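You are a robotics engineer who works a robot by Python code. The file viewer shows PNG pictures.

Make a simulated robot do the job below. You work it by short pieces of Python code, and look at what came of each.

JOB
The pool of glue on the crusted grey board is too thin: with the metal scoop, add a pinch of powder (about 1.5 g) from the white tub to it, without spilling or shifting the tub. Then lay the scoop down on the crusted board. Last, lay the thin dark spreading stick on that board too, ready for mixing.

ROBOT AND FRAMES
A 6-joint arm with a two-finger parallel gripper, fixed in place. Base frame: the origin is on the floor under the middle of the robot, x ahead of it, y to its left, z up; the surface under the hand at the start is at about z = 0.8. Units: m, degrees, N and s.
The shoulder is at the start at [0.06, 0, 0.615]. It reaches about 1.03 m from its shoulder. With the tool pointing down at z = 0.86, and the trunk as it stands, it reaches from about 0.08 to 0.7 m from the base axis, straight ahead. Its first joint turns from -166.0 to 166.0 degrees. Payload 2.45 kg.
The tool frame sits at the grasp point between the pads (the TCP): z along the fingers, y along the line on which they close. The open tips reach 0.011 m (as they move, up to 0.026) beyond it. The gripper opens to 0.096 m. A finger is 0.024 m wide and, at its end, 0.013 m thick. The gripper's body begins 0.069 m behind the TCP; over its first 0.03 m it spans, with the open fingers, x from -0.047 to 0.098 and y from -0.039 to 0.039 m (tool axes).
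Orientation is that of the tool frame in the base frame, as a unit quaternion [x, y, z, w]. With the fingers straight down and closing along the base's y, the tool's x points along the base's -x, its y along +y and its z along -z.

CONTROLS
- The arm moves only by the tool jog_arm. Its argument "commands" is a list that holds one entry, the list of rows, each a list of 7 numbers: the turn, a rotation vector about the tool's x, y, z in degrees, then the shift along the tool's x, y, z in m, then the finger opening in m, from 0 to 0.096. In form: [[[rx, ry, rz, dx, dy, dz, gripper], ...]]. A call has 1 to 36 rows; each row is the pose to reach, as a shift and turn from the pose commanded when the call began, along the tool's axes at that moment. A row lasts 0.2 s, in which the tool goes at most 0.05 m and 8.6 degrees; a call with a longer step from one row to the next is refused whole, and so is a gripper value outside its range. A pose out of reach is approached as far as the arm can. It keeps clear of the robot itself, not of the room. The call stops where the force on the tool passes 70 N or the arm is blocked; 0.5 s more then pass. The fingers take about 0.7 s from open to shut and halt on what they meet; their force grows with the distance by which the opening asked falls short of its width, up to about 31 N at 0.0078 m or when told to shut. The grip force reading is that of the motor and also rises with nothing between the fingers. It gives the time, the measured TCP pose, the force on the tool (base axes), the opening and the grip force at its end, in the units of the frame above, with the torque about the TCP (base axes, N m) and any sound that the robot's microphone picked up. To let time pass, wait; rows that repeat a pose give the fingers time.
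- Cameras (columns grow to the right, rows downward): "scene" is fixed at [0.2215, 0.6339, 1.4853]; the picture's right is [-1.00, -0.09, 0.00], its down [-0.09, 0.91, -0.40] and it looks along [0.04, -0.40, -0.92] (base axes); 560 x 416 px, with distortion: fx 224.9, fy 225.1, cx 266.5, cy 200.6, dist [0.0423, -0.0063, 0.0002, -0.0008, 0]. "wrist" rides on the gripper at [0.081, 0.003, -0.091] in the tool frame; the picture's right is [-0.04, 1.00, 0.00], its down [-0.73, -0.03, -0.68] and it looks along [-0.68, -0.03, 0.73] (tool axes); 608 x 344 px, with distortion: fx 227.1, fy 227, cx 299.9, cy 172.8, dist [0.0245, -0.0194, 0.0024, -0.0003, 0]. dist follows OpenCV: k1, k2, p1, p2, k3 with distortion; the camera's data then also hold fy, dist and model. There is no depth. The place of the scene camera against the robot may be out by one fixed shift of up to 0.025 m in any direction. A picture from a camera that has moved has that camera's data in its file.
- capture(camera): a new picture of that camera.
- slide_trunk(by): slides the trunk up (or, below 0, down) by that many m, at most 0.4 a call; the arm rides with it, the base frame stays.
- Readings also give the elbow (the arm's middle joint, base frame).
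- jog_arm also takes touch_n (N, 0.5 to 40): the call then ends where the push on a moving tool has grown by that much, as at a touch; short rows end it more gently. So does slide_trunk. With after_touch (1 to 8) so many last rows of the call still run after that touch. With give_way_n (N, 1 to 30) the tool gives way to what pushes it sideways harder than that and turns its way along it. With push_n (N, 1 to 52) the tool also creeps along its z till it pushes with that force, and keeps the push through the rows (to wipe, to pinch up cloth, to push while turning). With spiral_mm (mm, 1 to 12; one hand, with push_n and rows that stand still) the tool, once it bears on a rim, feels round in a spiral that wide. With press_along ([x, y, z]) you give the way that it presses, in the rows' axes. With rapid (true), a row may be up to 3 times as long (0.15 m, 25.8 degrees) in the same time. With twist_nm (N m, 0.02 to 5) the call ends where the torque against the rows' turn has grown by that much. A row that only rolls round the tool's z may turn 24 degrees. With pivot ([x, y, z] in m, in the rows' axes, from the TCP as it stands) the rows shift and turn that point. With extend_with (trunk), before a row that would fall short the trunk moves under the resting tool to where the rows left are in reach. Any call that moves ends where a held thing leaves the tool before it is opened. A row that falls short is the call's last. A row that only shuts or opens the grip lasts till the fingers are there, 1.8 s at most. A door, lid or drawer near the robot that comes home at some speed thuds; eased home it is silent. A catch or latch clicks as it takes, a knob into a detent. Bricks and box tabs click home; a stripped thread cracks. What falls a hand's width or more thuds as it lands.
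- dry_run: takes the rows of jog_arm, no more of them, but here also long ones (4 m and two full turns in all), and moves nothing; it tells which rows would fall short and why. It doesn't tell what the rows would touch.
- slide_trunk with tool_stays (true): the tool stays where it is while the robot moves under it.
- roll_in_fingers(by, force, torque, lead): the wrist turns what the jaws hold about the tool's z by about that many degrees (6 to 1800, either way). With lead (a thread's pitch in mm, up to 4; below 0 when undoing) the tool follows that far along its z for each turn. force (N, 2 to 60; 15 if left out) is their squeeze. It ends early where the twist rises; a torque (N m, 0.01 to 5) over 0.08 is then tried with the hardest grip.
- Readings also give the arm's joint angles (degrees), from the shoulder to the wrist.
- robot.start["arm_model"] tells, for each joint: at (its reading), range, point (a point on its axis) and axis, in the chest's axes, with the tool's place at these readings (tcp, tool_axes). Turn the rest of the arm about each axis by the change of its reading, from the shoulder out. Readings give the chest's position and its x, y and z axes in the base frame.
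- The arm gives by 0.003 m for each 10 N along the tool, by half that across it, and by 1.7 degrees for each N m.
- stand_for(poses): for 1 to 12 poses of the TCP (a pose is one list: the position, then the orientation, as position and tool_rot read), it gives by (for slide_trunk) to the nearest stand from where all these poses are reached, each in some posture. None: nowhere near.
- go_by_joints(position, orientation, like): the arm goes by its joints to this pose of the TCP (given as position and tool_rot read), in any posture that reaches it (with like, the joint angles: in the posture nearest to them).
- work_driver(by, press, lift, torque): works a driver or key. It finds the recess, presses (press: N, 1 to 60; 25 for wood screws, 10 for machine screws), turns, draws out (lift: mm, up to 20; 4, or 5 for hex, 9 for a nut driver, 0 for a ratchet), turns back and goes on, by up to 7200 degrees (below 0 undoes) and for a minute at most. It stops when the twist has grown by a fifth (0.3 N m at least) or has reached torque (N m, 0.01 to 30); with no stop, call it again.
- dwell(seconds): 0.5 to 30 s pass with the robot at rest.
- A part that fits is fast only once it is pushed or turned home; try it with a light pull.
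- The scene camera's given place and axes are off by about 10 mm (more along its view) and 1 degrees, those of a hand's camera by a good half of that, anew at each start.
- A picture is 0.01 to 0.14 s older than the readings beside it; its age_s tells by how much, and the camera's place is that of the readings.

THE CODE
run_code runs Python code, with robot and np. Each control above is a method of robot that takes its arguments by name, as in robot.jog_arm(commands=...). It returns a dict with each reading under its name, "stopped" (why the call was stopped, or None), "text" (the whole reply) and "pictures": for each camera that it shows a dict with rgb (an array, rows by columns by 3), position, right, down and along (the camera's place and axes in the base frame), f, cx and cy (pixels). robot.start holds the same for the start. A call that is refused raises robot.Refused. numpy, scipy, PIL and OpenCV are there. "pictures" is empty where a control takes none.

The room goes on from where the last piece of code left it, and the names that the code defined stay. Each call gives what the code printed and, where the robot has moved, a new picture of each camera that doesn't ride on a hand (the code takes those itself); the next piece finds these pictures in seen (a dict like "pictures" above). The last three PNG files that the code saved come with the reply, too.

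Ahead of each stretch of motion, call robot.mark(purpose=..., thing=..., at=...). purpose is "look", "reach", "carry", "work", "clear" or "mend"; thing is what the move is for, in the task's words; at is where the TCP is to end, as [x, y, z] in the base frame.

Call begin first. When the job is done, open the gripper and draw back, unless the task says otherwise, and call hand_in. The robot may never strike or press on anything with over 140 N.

Request:
begin()

```text
The code runs in /workdir/runs/start0.
time_s: 0.0
position: [0.442, 0.047, 0.9999]
tool_rot: [0.0, 1.0, 0.0, 0.0]
force: [0.2, -0.3, 0.6]
moment: [0.02, 0.02, 0.0]
width: 0.0959
gripper_force: 0.2
joint angles: [-7.1, 1.3, 0.0, 64.7, 0.0, 113.9, 7.1]
elbow: [0.1102, 0.0078, 1.0308]
trunk travel left (down, up): [-0.15, 0.0]
chest position: [-0.0004, -0.001, 0.6142]
chest axes: [[1.0, 0.0004, 0.0], [-0.0004, 1.0, -0.0001], [0.0, 0.0001, 1.0]]
at 0 s; pictures: scene
```

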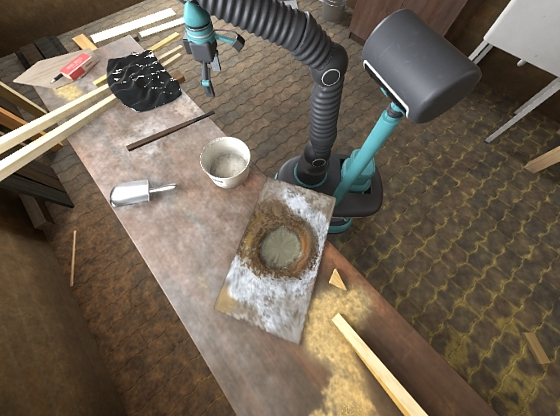

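```python
import cv2, json
from PIL import Image
print(robot.start.keys())
print(robot.start['arm_model'])
s=robot.capture(camera='scene'); w=robot.capture(camera='wrist')
print(s['text']); print(w['text'])
ps=s['pictures']['scene']; pw=w['pictures']['wrist']
print({k:v for k,v in ps.items() if k!='rgb'})
print({k:v for k,v in pw.items() if k!='rgb'})
Image.fromarray(ps['rgb']).crop((90,80,380,370)).resize((1160,1160),Image.BICUBIC).save('s0.png')
Image.fromarray(pw['rgb']).resize((1216,688),Image.BICUBIC).save('w0.png')
```

```text
dict_keys(['stopped', 'text', 'time_s', 'position', 'tool_rot', 'force', 'moment', 'width', 'gripper_force', 'joint angles', 'elbow', 'trunk travel left (down, up)', 'chest position', 'chest axes', 'pictures', 'arm_model'])
{'at': [-7.11, 1.33, 0.0, 64.72, 0.0, 113.95, 7.09], 'range': [[-164.0, 164.0], [-84.0, 118.0], [0.0, 0.0], [2.0, 147.0], [-164.0, 164.0], [-115.0, 115.0], [-172.0, 172.0]], 'point': [[0.06, 0.0, -0.1749], [0.06, -0.0001, 0.0001], [0.0628, 0.0003, 0.1248], [0.1093, 0.0061, 0.415], [0.2046, 0.0179, 0.5015], [0.4414, 0.0475, 0.6075], [0.4414, 0.0475, 0.5375]], 'axis': [[0.0, 0.0001, -1.0], [-0.1238, 0.9923, 0.0001], [0.0, 0.0, 0.0], [-0.1238, 0.9923, 0.0001], [0.9069, 0.1131, 0.4059], [-0.1238, 0.9923, 0.0], [0.0, 0.0, -1.0]], 'slides': [False, False, False, False, False, False, False], 'tcp': [0.4414, 0.0475, 0.3859], 'tool_axes': [[-1.0, -0.0003, 0.0], [-0.0003, 1.0, 0.0], [0.0, 0.0, -1.0]]}
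taken
taken
{'position': array([0.2215, 0.6339, 1.4853]), 'right': array([-0.9957, -0.0931,  0.    ]), 'down': array([-0.0852,  0.9114, -0.4026]), 'along': array([ 0.0375, -0.4009, -0.9154]), 'f': 224.9, 'cx': 266.5, 'cy': 200.6, 'fy': 225.1, 'dist': array([ 0.0423, -0.0063,  0.0002, -0.0008,  0.    ]), 'model': 'radial', 'age_s': 0.051}
{'position': array([0.3598, 0.0502, 1.0924]), 'right': array([ 4.000e-02,  9.992e-01, -3.000e-04]), 'down': array([ 0.7331, -0.0292,  0.6794]), 'along': array([ 0.6789, -0.0274, -0.7337]), 'f': 227.1, 'cx': 299.9, 'cy': 172.8, 'fy': 227.0, 'dist': array([ 0.0245, -0.0194,  0.0024, -0.0003,  0.    ]), 'model': 'radial', 'age_s': 0.024}
at 0 s; pictures: s0.png, w0.png
```

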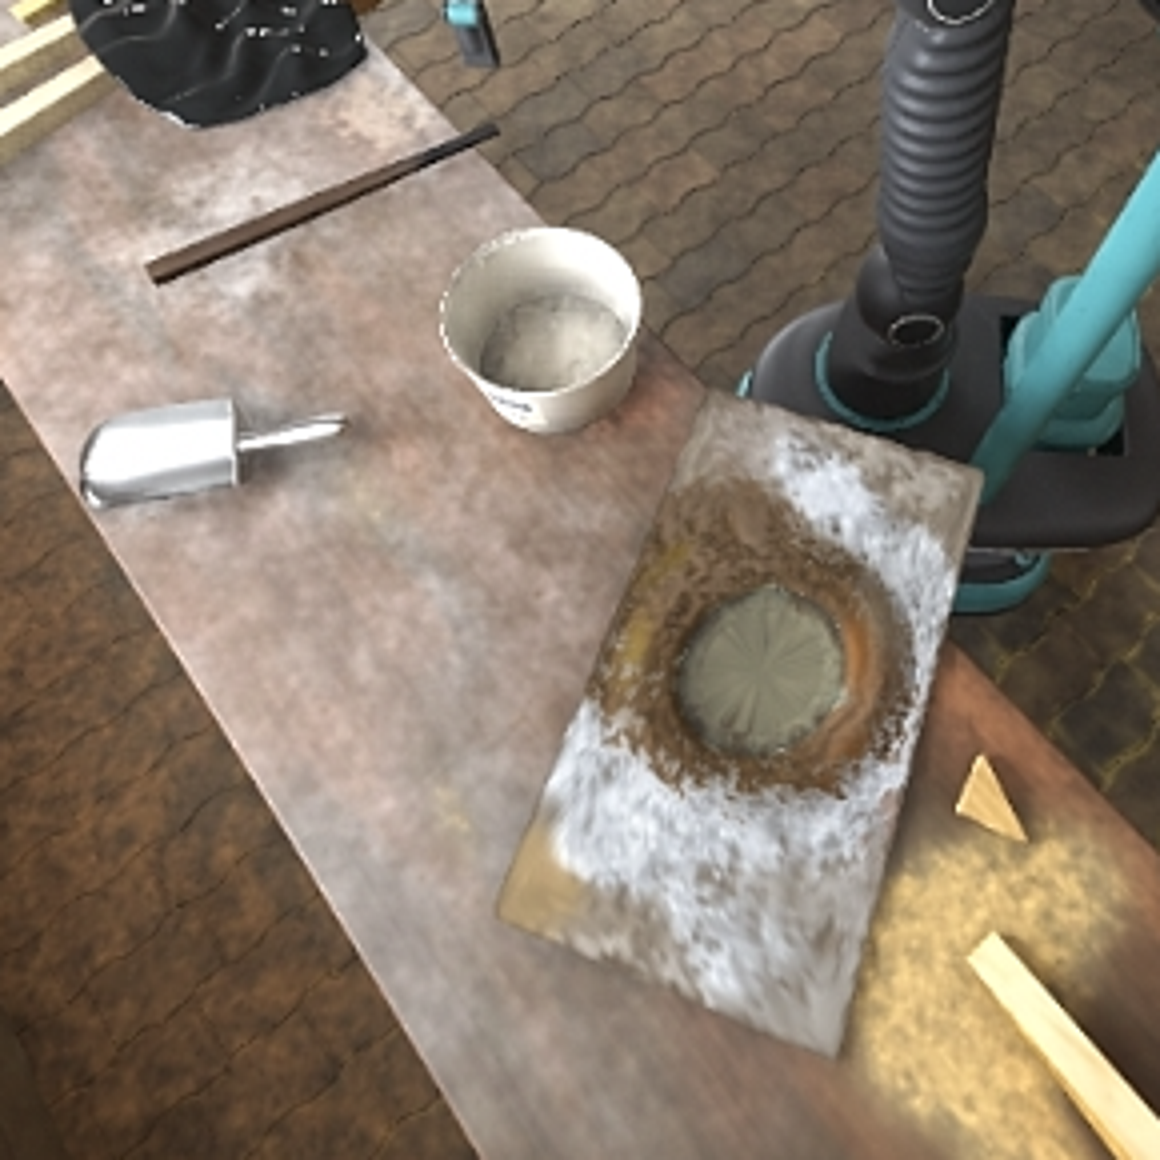

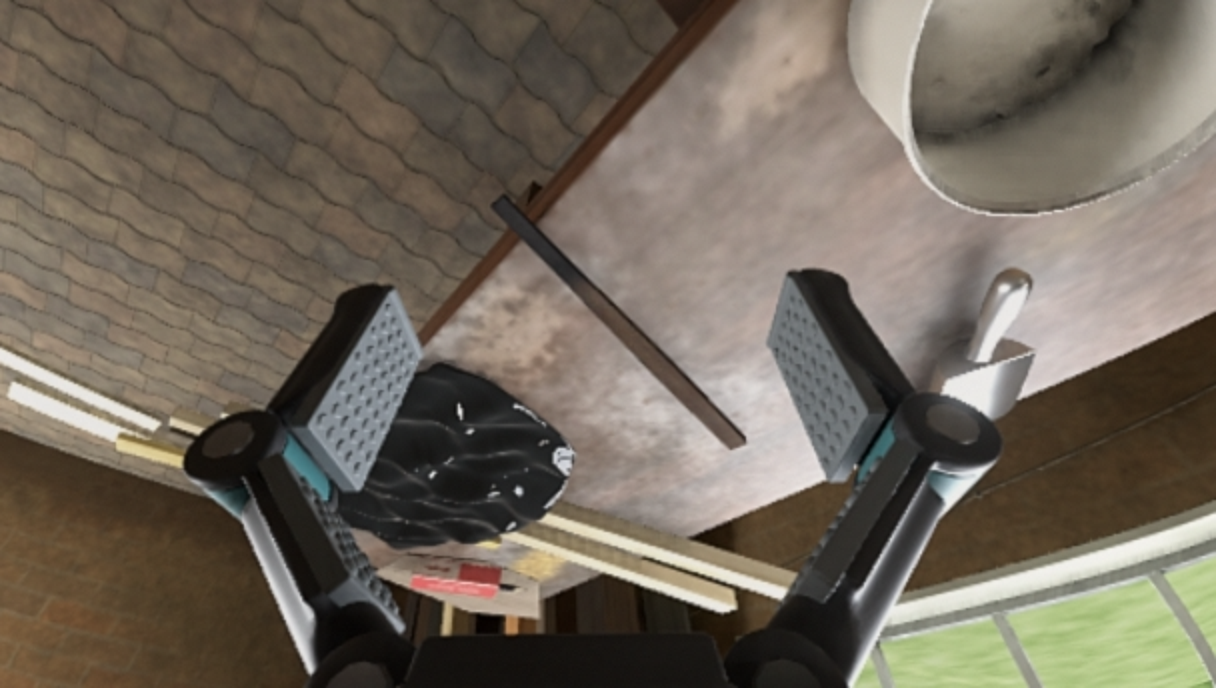

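```python
from scipy.spatial.transform import Rotation as Rot
np.set_printoptions(precision=4,suppress=True)
def Kof(p): return np.array([[p['f'],0,p['cx']],[0,p['fy'],p['cy']],[0,0,1.]])
def Rof(p): return np.array([p['right'],p['down'],p['along']]).T
def ray(p,u,v):
    n=cv2.undistortPoints(np.array([[[u,v]]],float),Kof(p),np.array(p['dist'],float))[0,0]
    d=Rof(p)@np.array([n[0],n[1],1]); return np.array(p['position']),d/np.linalg.norm(d)
def onz(p,u,v,z):
    o,d=ray(p,u,v); return o+d*(z-o[2])/d[2]
def proj(p,X):
    X=np.atleast_2d(np.array(X,float)); c=(X-np.array(p['position']))@Rof(p)
    return cv2.projectPoints(c,np.zeros(3),np.zeros(3),Kof(p),np.array(p['dist'],float))[0][:,0,:]
def tri(obs):
    A=np.zeros((3,3));b=np.zeros(3);rs=[]
    for p,u,v in obs:
        o,d=ray(p,u,v);M=np.eye(3)-np.outer(d,d);A+=M;b+=M@o;rs.append((o,M))
    X=np.linalg.solve(A,b); return X,[round(float(np.linalg.norm(M@(X-o))),4) for o,M in rs]
def crop(p,box,k,name,pts=None):
    im=Image.fromarray(p['rgb']).crop(box).resize(((box[2]-box[0])*k,(box[3]-box[1])*k),Image.BICUBIC)
    a=np.array(im)
    if pts is not None:
        for u,v in proj(p,pts):
            cv2.circle(a,(int(round((u+.5-box[0])*k)),int(round((v+.5-box[1])*k))),2,(255,0,0),-1)
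    Image.fromarray(a).save(name)
def S(x,y): return (90+x/4-.5,80+y/4-.5)
def W(x,y): return (x/2-.5,y/2-.5)
print('stick far',tri([(ps,*S(152,273)),(pw,*W(738,443))]))
print('stick near',tri([(ps,*S(497,130)),(pw,*W(499,201))]))
print('scoop handle end',tri([(ps,*S(346,424)),(pw,*W(1014,272))]))
print('scoop handle base',tri([(ps,*S(240,444)),(pw,*W(979,358))]))
for n,q in dict(b1=(708,390),b2=(984,470),b3=(838,1057),b4=(497,914),pool=(763,670),tubbase=(560,390),scooptip=(82,470),stf=(152,273),stn=(497,130)).items():
    print(n,onz(ps,*S(*q),0.8),onz(ps,*S(*q),0.82))
print(proj(ps,[[0.442,0.047,1.0],[0.442,0.047+.055,.989],[0.442,0.047-.055,.989]]))
crop(ps,(100,165,190,220),12,'a.png')
crop(ps,(170,0,270,200),6,'b.png')
crop(pw,(400,0,608,230),5,'c.png')
```

```text
stick far (array([0.765 , 0.1782, 0.8096]), [0.0, 0.0])
stick near (array([ 0.4906, -0.0221,  0.8081]), [0.0007, 0.0007])
scoop handle end (array([0.5442, 0.3222, 0.8318]), [0.0013, 0.0013])
scoop handle base (array([0.6282, 0.3449, 0.8269]), [0.0008, 0.0008])
b1 [0.2579 0.2443 0.8   ] [0.2569 0.2557 0.82  ]
b2 [0.0212 0.2992 0.8   ] [0.0271 0.309  0.82  ]
b3 [0.1289 0.7255 0.8   ] [0.1316 0.7228 0.82  ]
b4 [0.3628 0.6652 0.8   ] [0.3587 0.6642 0.82  ]
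pool [0.1935 0.4835 0.8   ] [0.1943 0.4879 0.82  ]
tubbase [0.3862 0.2564 0.8   ] [0.3814 0.2674 0.82  ]
scooptip [0.7629 0.3687 0.8   ] [0.7471 0.3765 0.82  ]
stf [0.7727 0.1717 0.8   ] [0.7567 0.1852 0.82  ]
stn [ 0.4945 -0.0303  0.8   ] [ 0.4866 -0.0109  0.82  ]
[[211.7945  81.7784]
 [209.2464  98.3269]
 [215.7826  72.438 ]]
at 0 s; pictures: a.png, b.png, c.png
```

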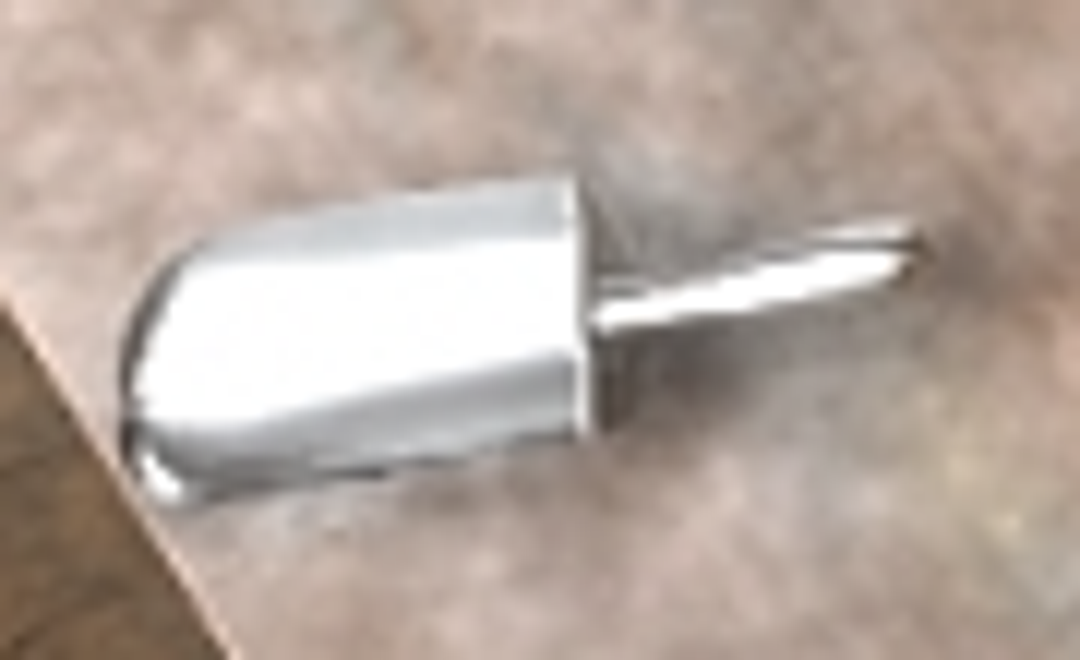

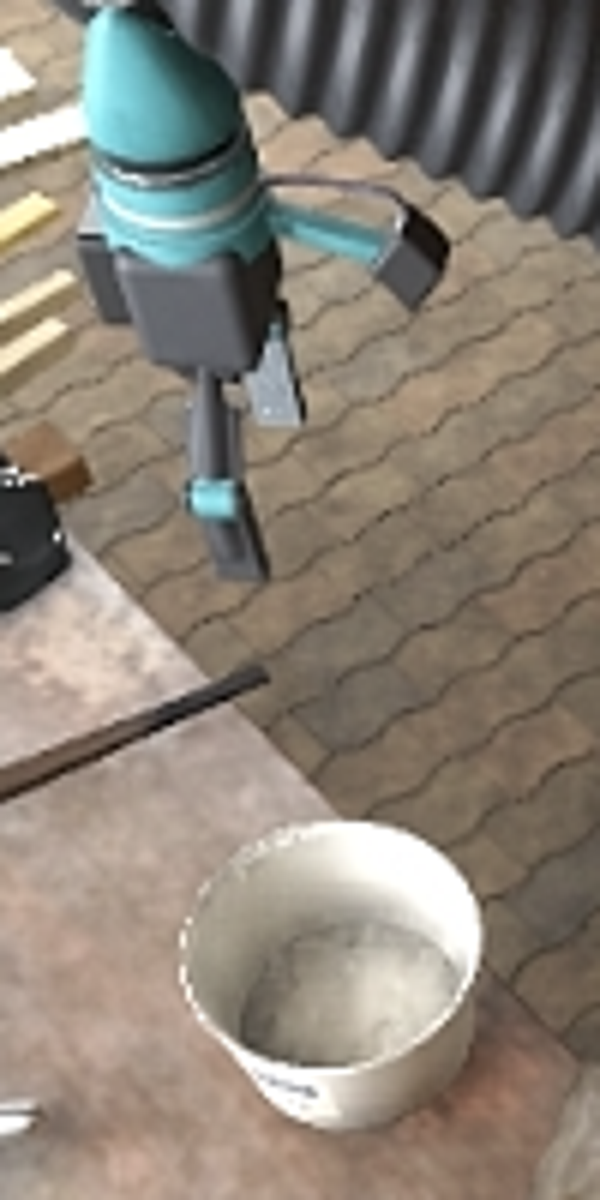

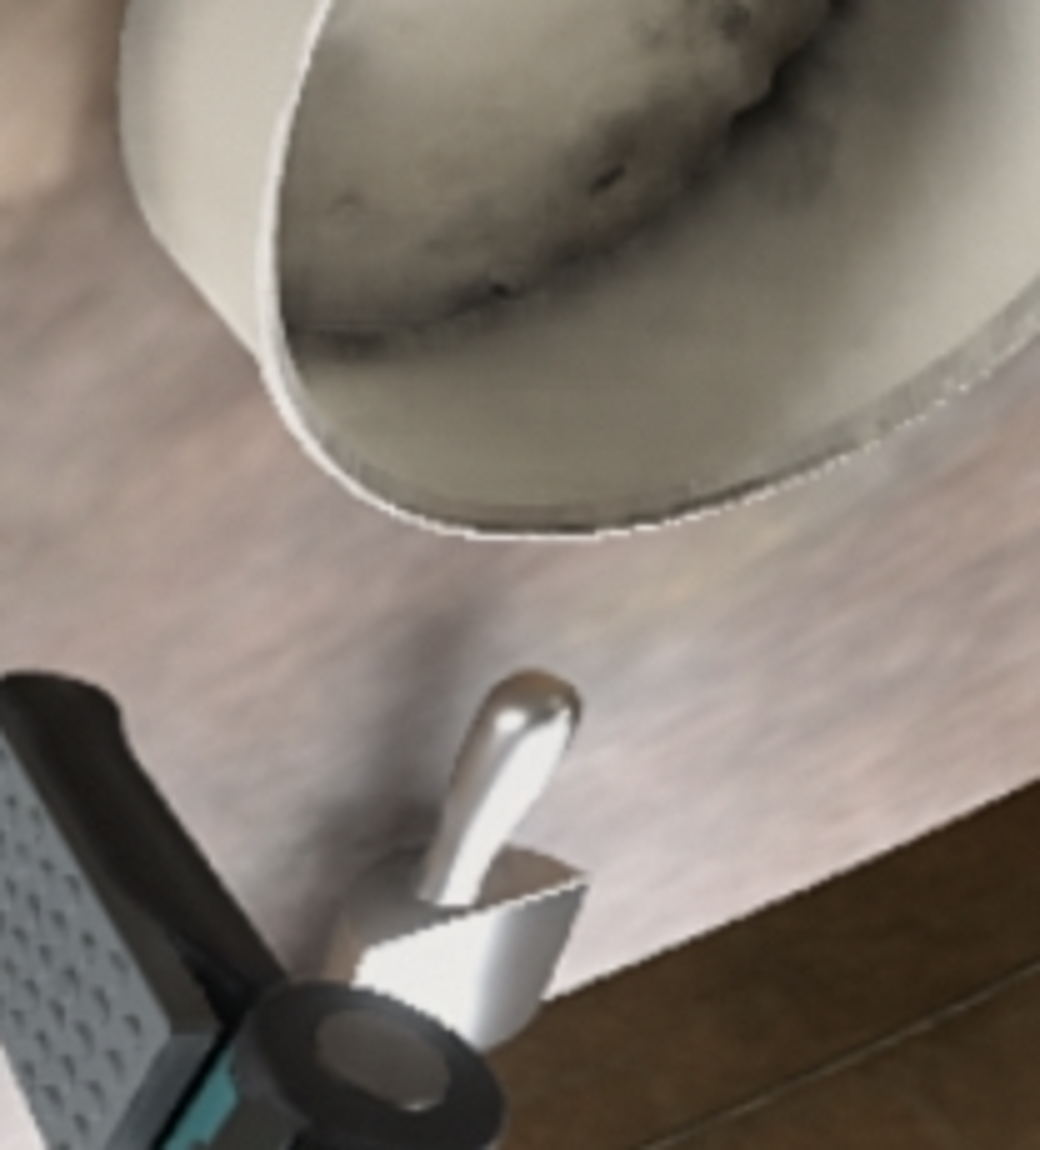

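```python
from scipy.optimize import least_squares
def B(x,y): return (170+x/6-.5,y/6-.5)
def C(x,y): return (400+x/5-.5,y/5-.5)
rimS=[B(*q) for q in [(183,960),(200,895),(260,842),(340,822),(420,842),(470,890),(481,940),(465,1000),(400,1055),(320,1070),(250,1053),(200,1012)]]
rimW=[C(*q) for q in [(325,0),(285,100),(263,250),(272,370),(330,465),(430,522),(550,540),(700,518),(850,458),(1000,365)]]
def fitc(obs,x0):
    def res(x):
        return [np.linalg.norm(onz(p,u,v,x[2])[:2]-x[:2])-x[3] for p,(u,v) in obs]
    r=least_squares(res,x0); return r.x,np.round(r.fun,4)
print(fitc([(ps,q) for q in rimS]+[(pw,q) for q in rimW],[.38,.26,.9,.07]))
powS=[B(*q) for q in [(243,1020),(255,975),(290,940),(350,920),(410,930),(455,965)]]
powW=[C(*q) for q in [(290,335),(360,345),(480,310),(600,245),(740,130),(830,20)]]
print(fitc([(ps,q) for q in powS]+[(pw,q) for q in powW],[.38,.26,.84,.06]))
bS=[B(*q) for q in [(290,1115),(340,1130),(400,1118),(450,1080),(472,1040)]]
bW=[C(*q) for q in [(128,0),(120,80),(130,170),(150,225)]]
print(fitc([(ps,q) for q in bS]+[(pw,q) for q in bW],[.38,.26,.8,.06]))
def A(x,y): return (100+x/12-.5,165+y/12-.5)
print('corner -y',tri([(ps,*A(572,180)),(pw,*C(362,952))]))
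print('corner +y',tri([(ps,*A(590,436)),(pw,*C(586,878))]))
print(onz(ps,*A(120,390),.81))
crop(ps,(200,170,350,350),6,'a.png')
```

```text
(array([0.3882, 0.2387, 0.8974, 0.0771]), array([-0.0002,  0.0001, -0.0004, -0.0003, -0.0008,  0.    , -0.0004,
        0.001 ,  0.0006, -0.0008, -0.0011, -0.0001, -0.0002,  0.0006,
        0.0001,  0.0007,  0.0002, -0.0004,  0.0001,  0.0006,  0.0003,
        0.0004]))
(array([0.3878, 0.2387, 0.8255, 0.0651]), array([-0.0018, -0.0001,  0.0003,  0.0002, -0.0007, -0.0003,  0.0014,
        0.0019, -0.0007, -0.0018, -0.0006,  0.0022]))
(array([0.3887, 0.2387, 0.8133, 0.0663]), array([ 0.0004,  0.0008, -0.0007, -0.0011,  0.0008,  0.0009,  0.0002,
       -0.0006, -0.0007]))
corner -y (array([0.6376, 0.3138, 0.8423]), [0.0007, 0.0007])
corner +y (array([0.6186, 0.3816, 0.8298]), [0.0012, 0.0012])
[0.7566 0.3727 0.81  ]
at 0 s; pictures: a.png
```

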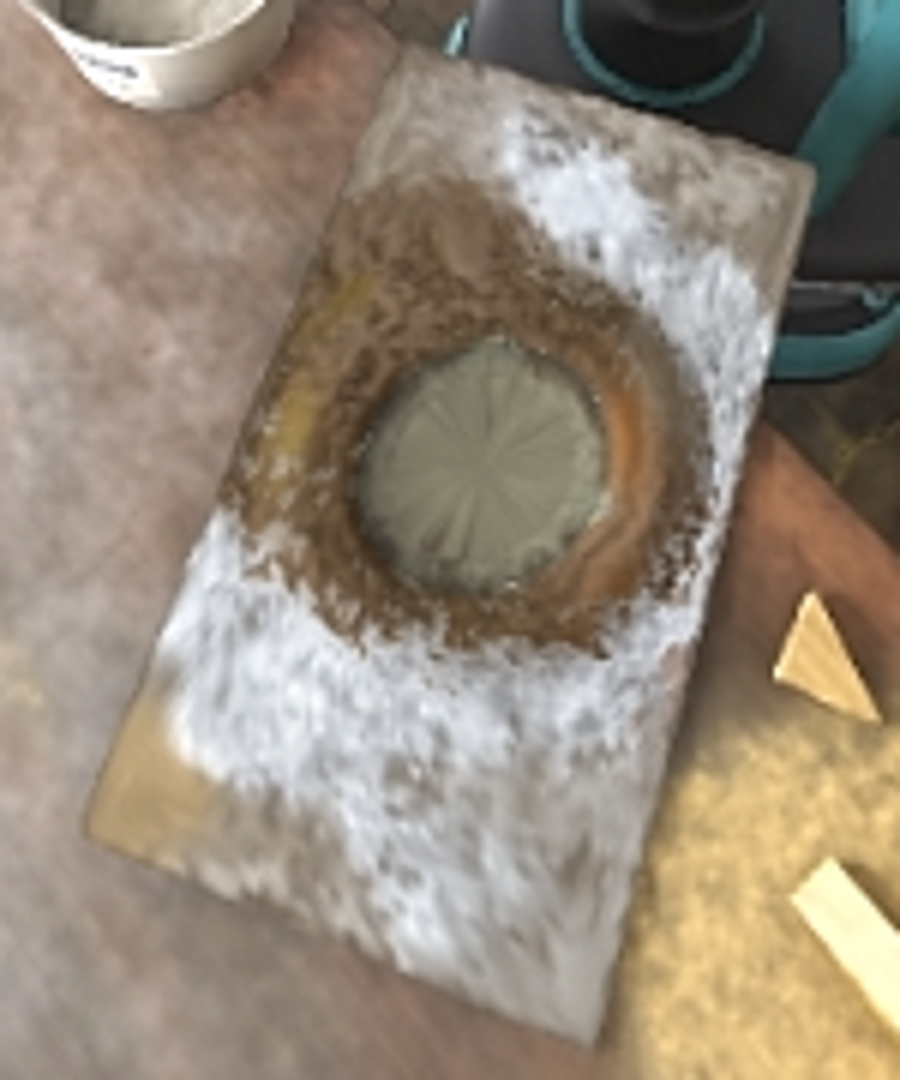

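```python
from scipy.spatial.transform import Slerp
R0=Rot.from_quat([0,1,0,0])
def ori(head,pitch=0,roll=0):
    # heading of tool -x; pitch>0: nose (tool -x) down
    return Rot.from_euler('ZYX',[head,pitch,roll],degrees=True)*R0
cur=dict(p=np.array(robot.start['position']),R=Rot.from_quat(robot.start['tool_rot']),g=0.096)
def mkrows(poses):
    Ri=cur['R'].inv()
    return [[*map(float,(Ri*R).as_rotvec(degrees=True)),*map(float,Ri.apply(np.array(p)-cur['p'])),float(g)] for p,R,g in poses]
def ease(n,a=0.25):
    t=np.linspace(0,1,400); v=np.minimum(1,np.minimum(t,1-t)/a+0.05); s=np.cumsum(v); s=(s-s[0])/(s[-1]-s[0])
    return np.interp(np.arange(1,n+1)/n,t,s)
def line(p,R,g,n,start=None):
    p0,Ra,g0=start or (cur['p'],cur['R'],cur['g'])
    sl=Slerp([0,1],Rot.concatenate([Ra,R]))
    return [(p0+(np.array(p)-p0)*s,sl(min(s,1)),g0+(g-g0)*s) for s in ease(n)]
last=None
def run(poses,**kw):
    global last
    r=robot.jog_arm(commands=[mkrows(poses)],**kw); last=r
    if r['stopped']:
        cur.update(p=np.array(r['position']),R=Rot.from_quat(r['tool_rot']),g=poses[-1][2])
    else:
        cur.update(p=np.array(poses[-1][0]),R=poses[-1][1],g=poses[-1][2])
    print(r['text']); print('err',np.array(r['position'])-poses[-1][0],(Rot.from_quat(r['tool_rot'])*poses[-1][1].inv()).as_rotvec(degrees=True))
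    return r
def cap(c): return robot.capture(camera=c)['pictures'][c]
def full(p,name,k=2): crop(p,(0,0,p['rgb'].shape[1],p['rgb'].shape[0]),k,name)
tgt=[0.575,0.330,0.925]
P=line(tgt,ori(14),0.08,12)
print(robot.dry_run(commands=[mkrows(P)])['text'])
robot.mark(purpose='reach',thing='metal scoop',at=tgt)
r=run(P)
w1=cap('wrist'); s1=cap('scene'); full(w1,'w1.png')
```

```text
would fall short: row 10, 11, 12 (row 10: joint 5 at its end (1 is at the shoulder); short by 0.021 m and 1.0 degrees; no clear posture reaches the last pose from here; it does with the tool turned by [26.0, -15.0, 0.0] degrees about the base axes; with extend_with the robot looks for a place from which the rows are in reach)
time_s: 2.5
position: [0.554, 0.2894, 0.9353]
tool_rot: [-0.103, 0.995, 0.001, 0.003]
force: [-0.1, 0.8, -0.8]
moment: [0.01, -0.03, 0.0]
width: 0.0807
gripper_force: 0.0
joint angles: [-30.4, 29.8, 0.0, 34.8, -0.1, 115.1, 18.6]
elbow: [0.2695, 0.1219, 0.955]
out of reach, approached as far as the arm can: row 10 (row 10: joint 5 at its end (1 is at the shoulder); short by 0.021 m and 1.0 degrees)
joints allow a turn about the tool's z of: [150.0, -190.0]
trunk travel left (down, up): [-0.15, 0.0]
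chest position: [-0.0003, -0.0009, 0.6142]
chest axes: [[1.0, 0.0, -0.0002], [0.0, 1.0, -0.0002], [0.0002, 0.0002, 1.0]]
err [-0.021  -0.0406  0.0103] [ 0.1556 -0.3272 -2.1799]
at 2 s; pictures: scene, w1.png
```

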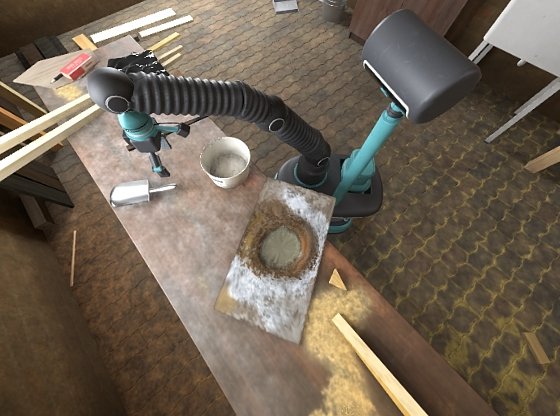

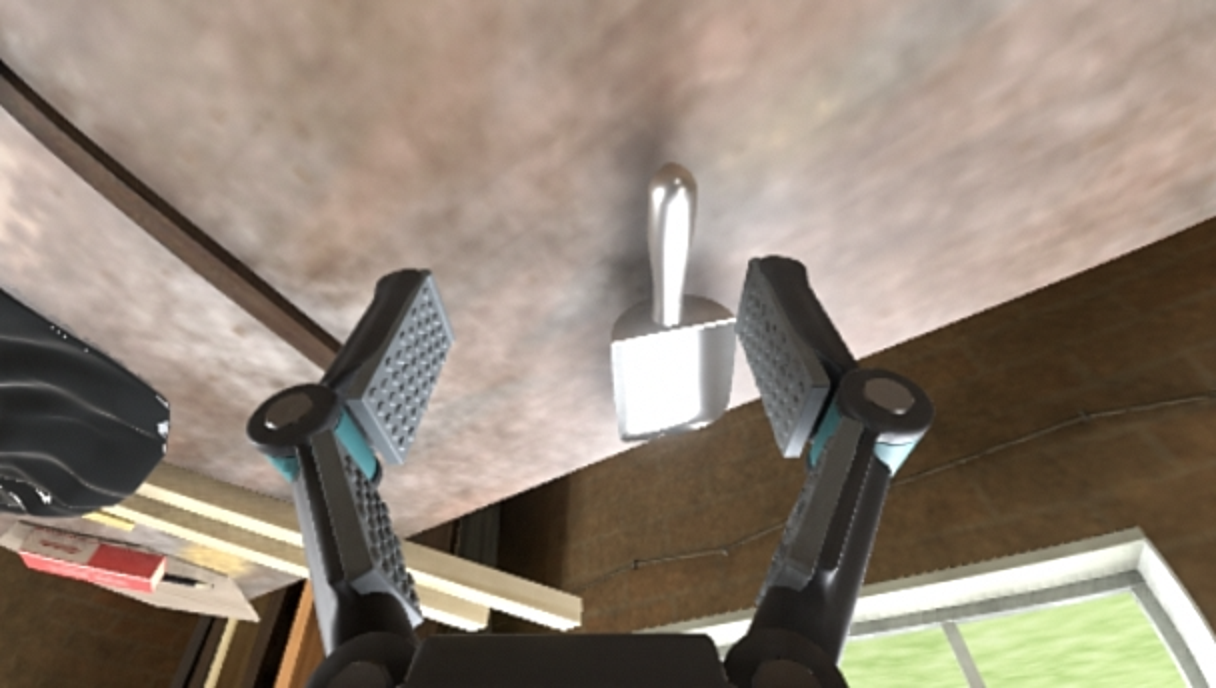

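```python
print(last['stopped'])
cur.update(p=np.array(last['position']),R=Rot.from_quat(last['tool_rot']),g=0.0807)
am=robot.start['arm_model']; CH=np.array([-0.0003,-0.0009,0.6142])
idx=[0,1,3,4,5,6]
lo=np.array([am['range'][i][0] for i in idx]); hi=np.array([am['range'][i][1] for i in idx])
def fk(q,trunk=0,pts=False):
    Rm=np.eye(3);t=np.zeros(3);J=[]
    for k,i in enumerate(idx):
        a=np.array(am['axis'][i]);a/=np.linalg.norm(a);c=np.array(am['point'][i])
        J.append(Rm@c+t+CH+[0,0,trunk])
        Ri=Rot.from_rotvec(a*np.radians(q[k]-am['at'][i])).as_matrix()
        t=Rm@(c-Ri@c)+t; Rm=Rm@Ri
    p=Rm@np.array(am['tcp'])+t+CH+[0,0,trunk]; R=Rot.from_matrix(Rm@np.array(am['tool_axes']).T)
    return (p,R,J) if pts else (p,R)
def ik(p,R,q0,trunk=0):
    def res(q):
        a,b=fk(q,trunk); return np.r_[(a-p)*5,(b*R.inv()).as_rotvec()]
    r=least_squares(res,q0); return r.x,np.linalg.norm(r.fun)
def qnow(): return np.array(last['joint angles'])[idx]
print(fk(qnow())[0],last['position'])
for z in (.83,.86,.89,.92):
    for pit in (0,-10,-20):
        print(z,pit,ik(np.array([.58,.332,z]),ori(14,pit),qnow()))
crop(w1,(285,70,395,230),8,'a.png')
crop(s1,(100,60,220,220),7,'b.png')
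```

```text
None
[0.5535 0.2883 0.9347] [0.554, 0.2894, 0.9353]
0.83 0 (array([-32.6158,  30.2893,  50.9159,   0.0007,  98.7971,  18.6146]), np.float64(3.707887521390143e-08))
0.83 -10 (array([-33.8265,  23.2976,  62.557 ,  -3.3908,  84.7389,  19.8589]), np.float64(2.659280404541889e-07))
0.83 -20 (array([-35.1535,  17.3574,  72.8221,  -7.4914,  71.2239,  22.4051]), np.float64(5.651263901804358e-13))
0.86 0 (array([-32.6161,  32.4709,  42.566 ,   0.0008, 104.9655,  18.6143]), np.float64(4.006767384559105e-10))
0.86 -10 (array([-33.8268,  24.5188,  56.1046,  -3.3763,  89.961 ,  19.5497]), np.float64(1.111699649754315e-08))
0.86 -20 (array([-35.1538,  18.0426,  67.3427,  -7.3093,  75.9782,  21.7614]), np.float64(1.5140703309557649e-07))
0.89 0 (array([-32.6163,  36.5748,  30.3952,   0.0009, 113.0324,  18.6139]), np.float64(4.638688145345963e-11))
0.89 -10 (array([-33.827 ,  26.494 ,  48.2792,  -3.3935,  95.801 ,  19.2037]), np.float64(1.619511737970373e-11))
0.89 -20 (array([-35.1541,  19.2162,  61.0628,  -7.1781,  81.0438,  21.1043]), np.float64(4.959008221680705e-09))
0.92 0 (array([-32.6165,  43.813 ,  11.456 ,   0.0009, 123.5681,  18.6132]), np.float64(0.031304337731407096))
0.92 -10 (array([-33.8272,  29.7728,  37.9313,  -3.4629, 102.8574,  18.7752]), np.float64(2.4140383498363537e-08))
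0.92 -20 (array([-35.1543,  21.0314,  53.6557,  -7.1025,  86.5924,  20.4052]), np.float64(3.225768512152152e-12))
at 2 s; pictures: a.png, b.png
```

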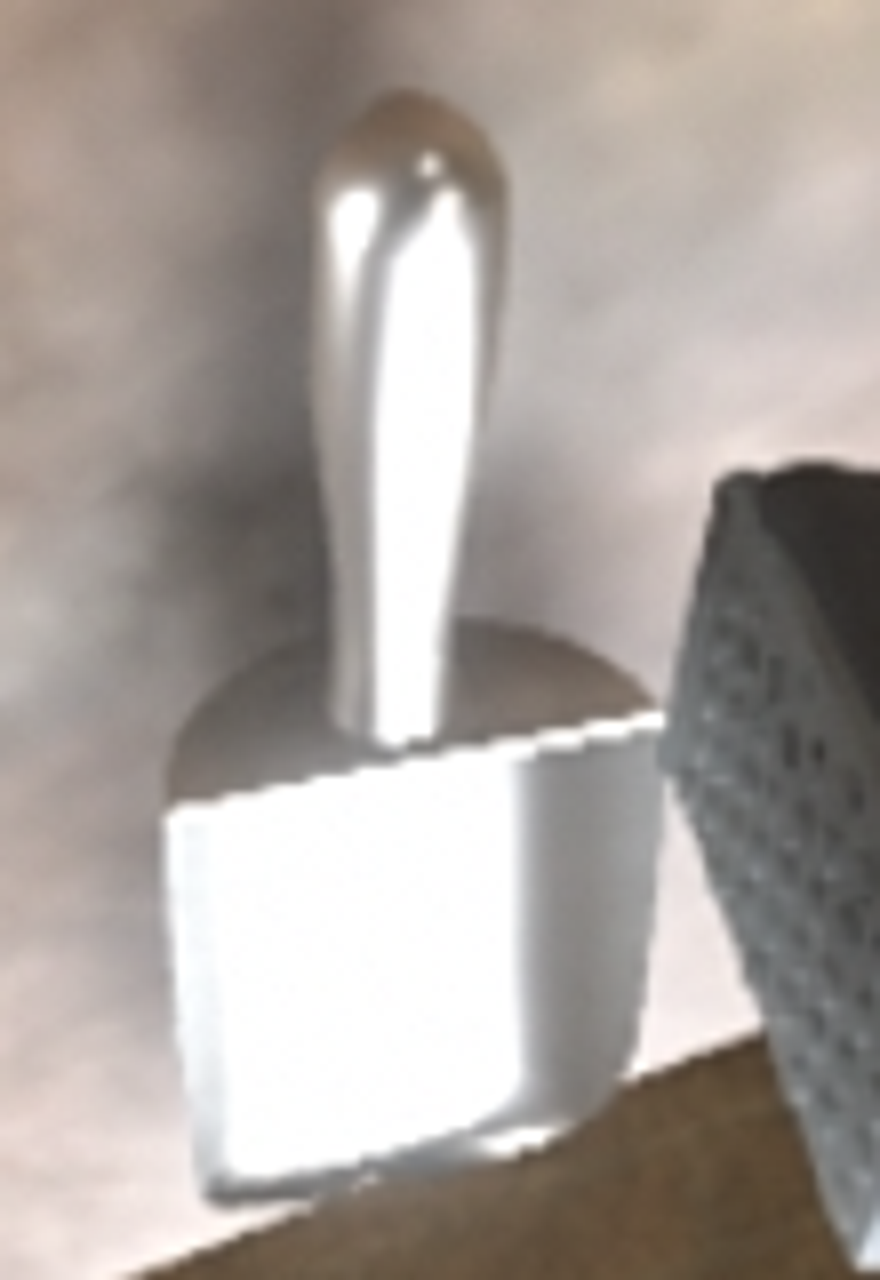

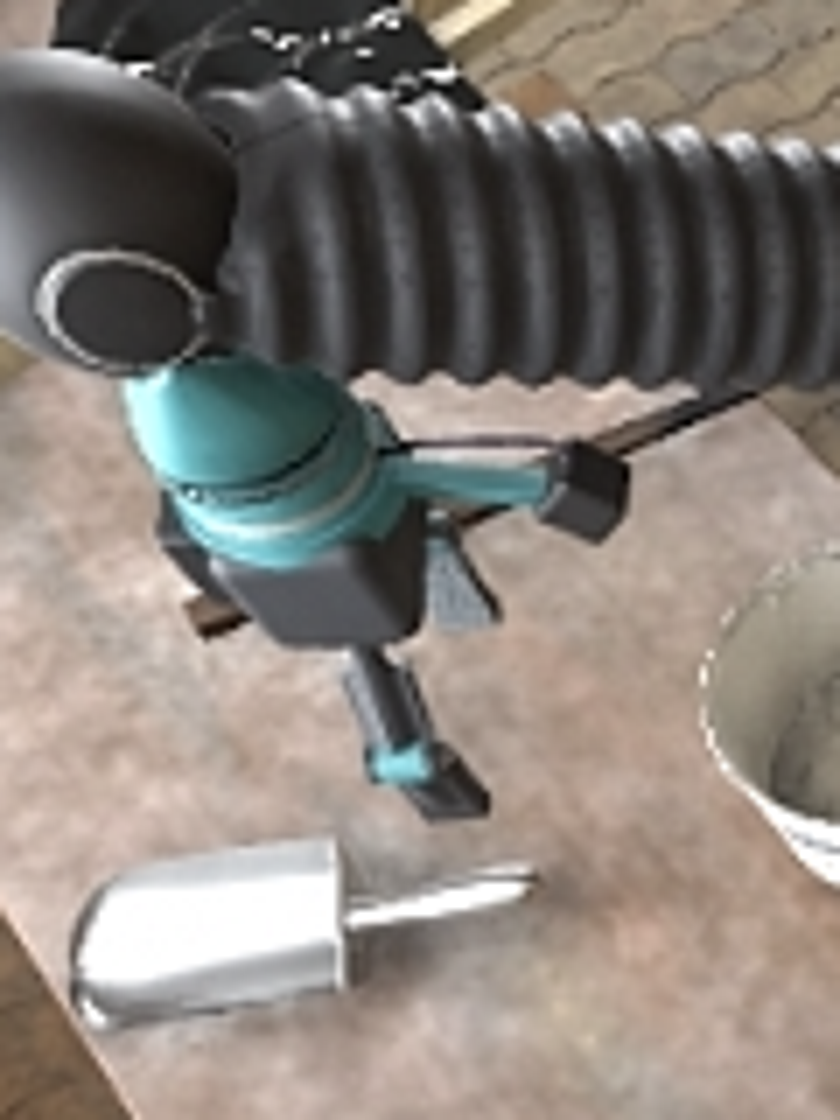

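```python
def D(x,y): return (285+x/8-.5,70+y/8-.5)
for n,a,c,d in [('c-',A(572,180),C(362,952),D(168,812)),('c+',A(590,436),C(586,878),D(672,716)),('hbase',A(592,305),C(450,892),D(386,712)),('hball',A(885,245),C(532,718),D(415,185))]:
    print(n,tri([(ps,*a),(pw,*c),(w1,*d)]),tri([(pw,*c),(w1,*d)]))
crop(pw,(120,120,480,260),4,'a.png')
crop(w1,(120,120,480,260),4,'b.png')
R=cur['R'];p=cur['p']
pts=[p+R.apply([x,y,z]) for x in (-.012,.012) for y in (-.0403,.0403,.0533) for z in (.016,)]
crop(s1,(135,130,185,190),14,'c.png',pts)
```

```text
c- (array([0.6384, 0.3122, 0.8426]), [0.0022, 0.0013, 0.0031]) (array([0.6343, 0.3088, 0.8478]), [0.0012, 0.0012])
c+ (array([0.6201, 0.3803, 0.8295]), [0.0026, 0.0014, 0.0031]) (array([0.6166, 0.3755, 0.8355]), [0.0015, 0.0015])
hbase (array([0.6289, 0.3425, 0.8277]), [0.0014, 0.0026, 0.0033]) (array([0.6224, 0.3373, 0.8348]), [0.0018, 0.0018])
hball (array([0.552 , 0.322 , 0.8363]), [0.0009, 0.0009, 0.0014]) (array([0.5501, 0.32  , 0.8393]), [0.0003, 0.0003])
at 2 s; pictures: a.png, b.png, c.png
```

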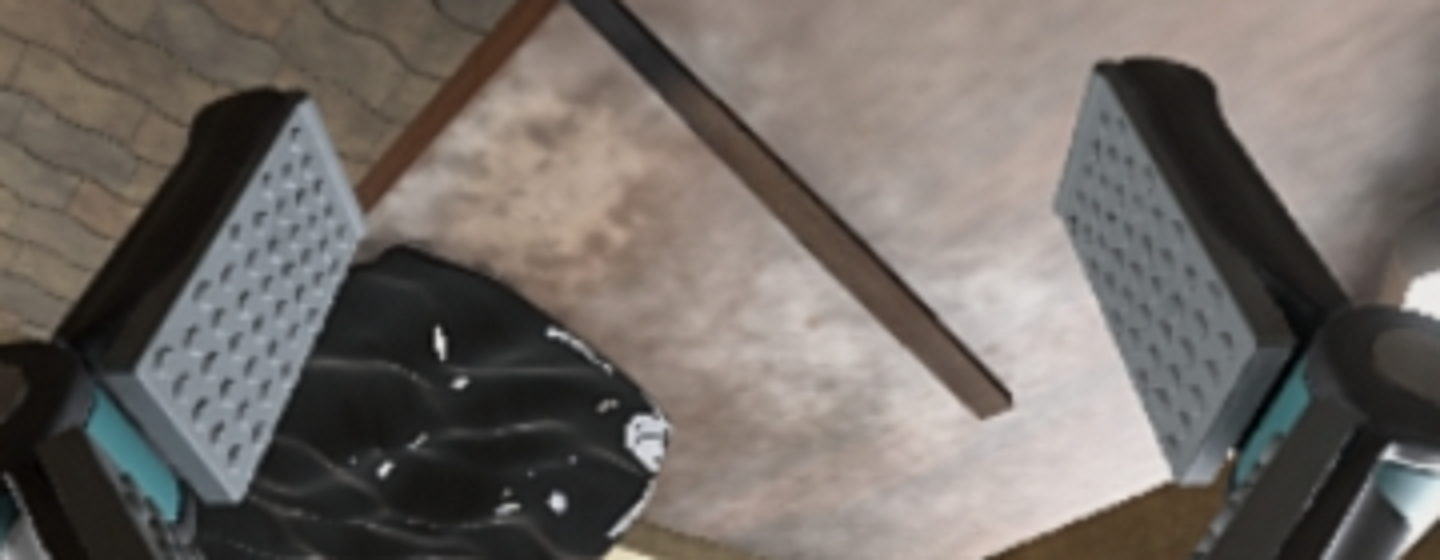

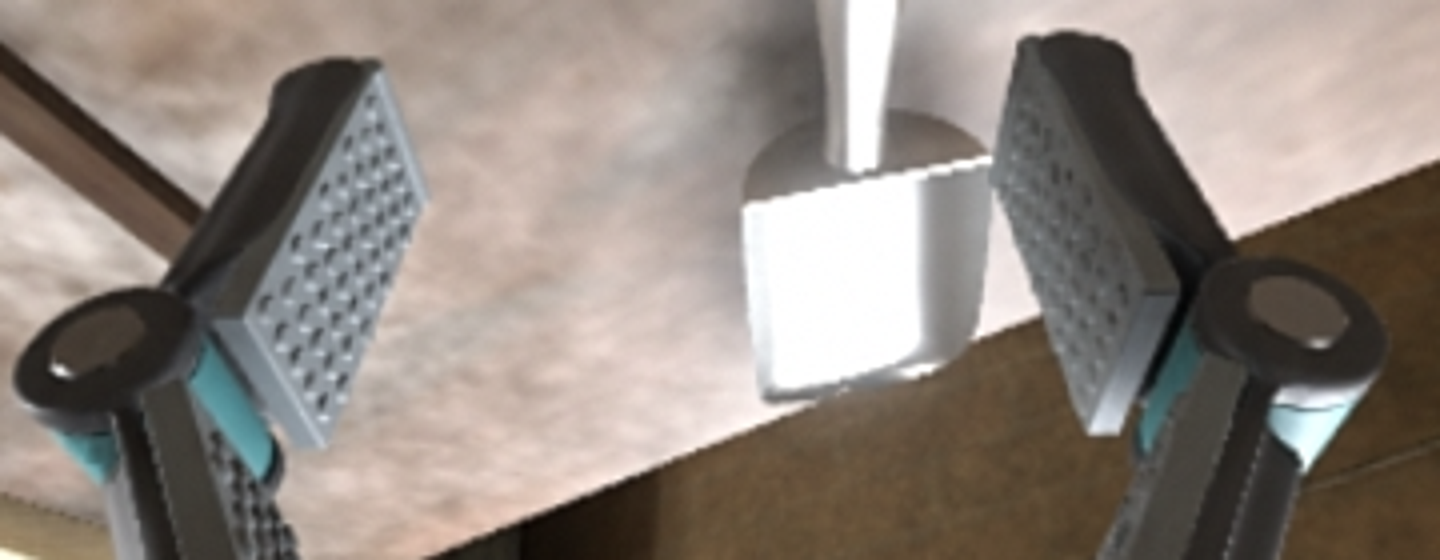

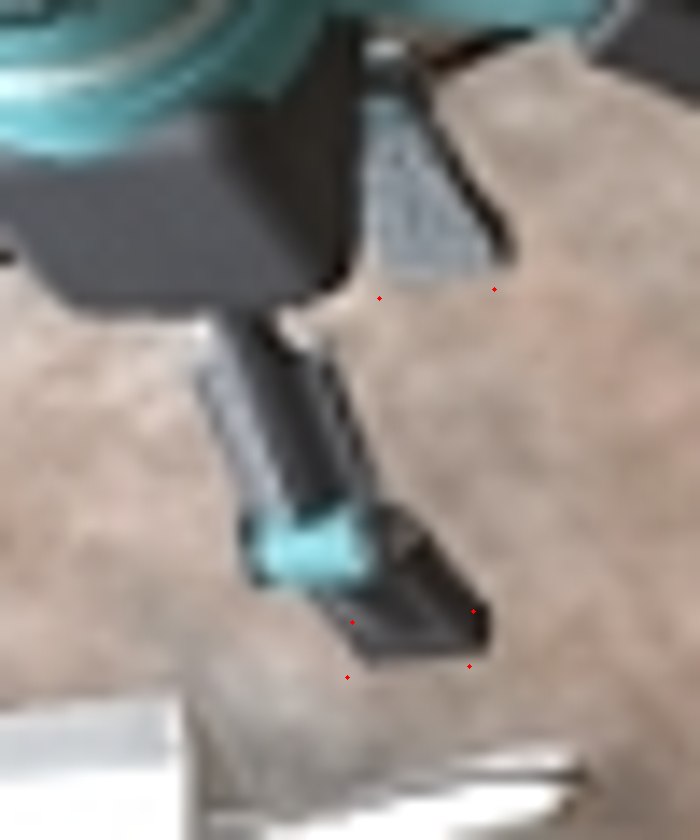

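```python
def E(x,y): return (120+x/4-.5,120+y/4-.5)
T0=(np.array(robot.start['position']),Rot.from_quat(robot.start['tool_rot']))
T1=(np.array(last['position']),Rot.from_quat(last['tool_rot']))
def intool(pic,T):
    Ri=T[1].inv(); d=dict(pic); d['position']=Ri.apply(np.array(pic['position'])-T[0])
    for k in('right','down','along'): d[k]=Ri.apply(np.array(pic[k]))
    return d
ct0=intool(pw,T0); ct1=intool(w1,T1)
for c in (ct0,ct1): print(c['position'],c['right'],c['down'],c['along'])
def adj(pic,x):
    d=dict(pic); d['position']=np.array(pic['position'])+x[:3]; R=Rot.from_rotvec(x[3:6])
    for k in('right','down','along'): d[k]=R.apply(np.array(pic[k]))
    return d
pad=[(0.0959,[(308,97),(366,232),(238,502),(134,375),(1098,70),(1053,207),(1177,484),(1256,348)]),
     (0.0807,[(380,65),(431,200),(326,446),(243,320),(1024,42),(992,180),(1090,434),(1146,296)])]
for wd,pp in pad:
    for i in range(4):
        out=[]
        for sgn,q in((-1,pp[i]),(1,pp[i+4])):
            o,d=ray(ct0,*E(*q)); out.append(o+d*(sgn*wd/2-o[1])/d[1])
        print(wd,i,*out)
def padres(x):
    c=adj(ct0,x[:6]); hw,L,z1,z0=x[6:10]; r=[]
    for (wd,pp),zt in zip(pad,(z0,z1)):
        X=[[a,s*wd/2,b] for s in(-1,1) for a,b in((hw,zt),(-hw,zt),(-hw,zt-L),(hw,zt-L))]
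        r+=list(((proj(c,X)-np.array([E(*q) for q in pp]))/0.6).ravel())
    return np.r_[r,x[:3]/.005,x[3:6]/.01,(z0-.011)/.001]
rr=least_squares(padres,np.r_[np.zeros(6),.011,.038,.016,.011],x_scale=.001); print(rr.x,np.round(rr.fun,1))
```

```text
[ 0.0822  0.0032 -0.0925] [-0.04    0.9992  0.0003] [-0.7331 -0.0292 -0.6794] [-0.6789 -0.0274  0.7337]
[ 0.0799  0.0031 -0.0917] [-0.042   0.9991  0.0008] [-0.7338 -0.0304 -0.6787] [-0.6781 -0.0291  0.7344]
0.0959 0 [ 0.0214 -0.0479 -0.0045] [0.0157 0.0479 0.004 ]
0.0959 1 [-0.0008 -0.0479 -0.0044] [-0.0094  0.0479  0.0058]
0.0959 2 [ 0.0016 -0.0479 -0.0454] [-0.0066  0.0479 -0.0408]
0.0959 3 [ 0.0228 -0.0479 -0.0459] [ 0.0166  0.0479 -0.0411]
0.0807 0 [ 0.0225 -0.0403  0.0001] [0.0158 0.0403 0.0108]
0.0807 1 [-0.0003 -0.0403  0.0011] [-0.0089  0.0403  0.0117]
0.0807 2 [ 0.0031 -0.0403 -0.0402] [-0.0057  0.0403 -0.0351]
0.0807 3 [ 0.0238 -0.0403 -0.041 ] [ 0.0169  0.0403 -0.035 ]
[-0.0099  0.0026  0.0107  0.0025  0.0158  0.0026  0.0109  0.0424  0.0165
  0.0106] [-1.1 -0.8 -2.3 -2.3 -0.8  1.6  1.2 -0.9  0.8 -0.8  3.6 -0.5  1.1  1.1
 -0.3 -1.3  0.4  0.6 -2.2 -1.4  0.9  3.3  2.9 -0.5 -0.4  0.9  1.3 -0.3
 -2.2  1.4 -2.9 -0.4 -2.   0.5  2.1  0.2  1.6  0.3 -0.4]
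at 2 s; pictures: none, as the robot has not moved
```

```python
Rct=Rof(ct0); pct=np.array([0.081,0.003,-0.0915])
def wadj(pic,x):
    Rt=Rof(pic)@np.linalg.inv(Rct)
    return adj(pic,np.r_[Rt@x[:3],Rt@x[3:6]])
def fix(pic,x=None):
    x=CAL if x is None else x
    return adj(pic,x[10:16]) if pic['rgb'].shape[1]==560 else wadj(pic,x[:6])
def F(x,y): return (135+x/14-.5,130+y/14-.5)
known=[(s1,F(500,272),T1,[.012,-.0403,.0165]),(s1,F(388,284),T1,[-.012,-.0403,.0165]),(s1,F(488,652),T1,[.012,.0533,.0165]),(s1,F(368,666),T1,[-.012,.0533,.0165]),
       (ps,B(302,424),T0,[.012,-.048,.011]),(ps,B(257,426),T0,[-.012,-.048,.011]),(ps,B(268,581),T0,[.012,.061,.011]),(ps,B(219,581),T0,[-.012,.061,.011])]
tracks={'c-':[(ps,A(572,180)),(pw,C(362,952)),(w1,D(168,812))],
 'c+':[(ps,A(590,436)),(pw,C(586,878)),(w1,D(672,716))],
 'hbase':[(ps,A(592,305)),(pw,C(450,892)),(w1,D(386,712))],
 'hball':[(ps,A(885,245)),(pw,C(532,718)),(w1,D(415,185))],
 'stf1':[(ps,S(157,282)),(pw,E(1012,404))],'stf2':[(ps,S(146,265)),(pw,E(982,420))],
 'stn':[(ps,S(497,130)),(pw,W(499,201))]}
def bundle():
    names=list(tracks); X0=np.array([tri([(p,*q) for p,q in tracks[n]])[0] for n in names])
    def res(x):
        r=list(padres(x[:10])*np.r_[np.full(32,.6),np.ones(7)])+list(x[10:13]/.012)+list(x[13:16]/.017)
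        cache={}
        def fx(p):
            if id(p) not in cache: cache[id(p)]=fix(p,x)
            return cache[id(p)]
        for p,q,T,l in known: r+=list((proj(fx(p),T[0]+T[1].apply(l))[0]-q)/.7)
        for n,X in zip(names,x[16:].reshape(-1,3)):
            for p,q in tracks[n]: r+=list((proj(fx(p),X)[0]-q)/(.6 if p['rgb'].shape[1]==560 else 1.0))
        return np.array(r)
    rr=least_squares(res,np.r_[np.zeros(6),.011,.042,.016,.011,np.zeros(6),X0.ravel()],x_scale=.001,loss='soft_l1')
    print(rr.x[:16],np.round(rr.fun[39:],1))
    return rr.x[:16],dict(zip(names,rr.x[16:].reshape(-1,3)))
CAL,PT=bundle()
for k,v in PT.items(): print(k,v)
d=PT['c+']-PT['c-']; print(np.linalg.norm(d),np.degrees(np.arcsin(d[2]/np.linalg.norm(d))),np.degrees(np.arctan2(-d[0],d[1])))
h=PT['hbase']-PT['hball']; print(np.degrees(np.arctan2(h[1],h[0])),np.degrees(np.arcsin(h[2]/np.linalg.norm(h))))
fs,fw=fix(ps),fix(pw)
print(fitc([(fs,q) for q in rimS]+[(fw,q) for q in rimW],[.38,.26,.9,.07]))
print(fitc([(fs,q) for q in powS]+[(fw,q) for q in powW],[.38,.26,.84,.06]))
print(fitc([(fs,q) for q in bS]+[(fw,q) for q in bW],[.38,.26,.8,.06]))
print('tip',tri([(fs,*A(120,385)),(fix(w1),*D(385,1190))]))
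```

```text
[-0.009   0.0024  0.012  -0.0002  0.0033  0.0024  0.011   0.042   0.0166
  0.0106  0.0076 -0.0043 -0.0104  0.0079 -0.0051 -0.0068] [ 0.6 -0.4 -0.9  0.5 -0.3 -0.4  0.7 -0.5  0.2 -0.6 -0.2 -0.  -0.5 -0.2
  0.2  0.5 -0.1 -0.7 -0.3  1.  -0.4  0.1 -0.3 -0.1  0.   0.6  0.  -0.6
 -0.6 -0.2 -0.1  0.5  0.2 -0.9  1.2  0.1 -0.5  1.4  0.5 -0.   0.7  1.
  0.5 -0.1 -0.7  0.3 -0.2 -0.2  0.1 -0.4  0.1  0.2 -0.1  0.2 -0.1 -0.
  0.  -0.1]
c- [0.645  0.3128 0.833 ]
c+ [0.627  0.3803 0.8204]
hbase [0.635  0.3426 0.8189]
hball [0.5592 0.3236 0.8258]
stf1 [0.7642 0.1856 0.8009]
stf2 [0.7765 0.1712 0.8033]
stn [ 0.4964 -0.0191  0.7983]
0.07095872016344312 -10.19732202725476 14.917619215405038
14.059679533848778 -5.062440202050386
(array([0.3958, 0.2395, 0.8872, 0.0768]), array([-0.0004, -0.0001, -0.0008, -0.0008, -0.001 ,  0.0002,  0.    ,
        0.0014,  0.0006, -0.0011, -0.0015, -0.0005, -0.0006,  0.0004,
        0.0002,  0.001 ,  0.0006,  0.0002,  0.0006,  0.001 ,  0.0004,
        0.0003]))
(array([0.3957, 0.2401, 0.8146, 0.0652]), array([-0.0021, -0.0002,  0.0003,  0.0002, -0.0007, -0.0002,  0.0015,
        0.002 , -0.0005, -0.0017, -0.0006,  0.0021]))
(array([0.3964, 0.2398, 0.8039, 0.0663]), array([ 0.0003,  0.0008, -0.0006, -0.001 ,  0.0007,  0.0008,  0.0002,
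       -0.0005, -0.0006]))
tip (array([0.7558, 0.3739, 0.8112]), [0.0016, 0.0016])
at 2 s; pictures: none, as the robot has not moved
```

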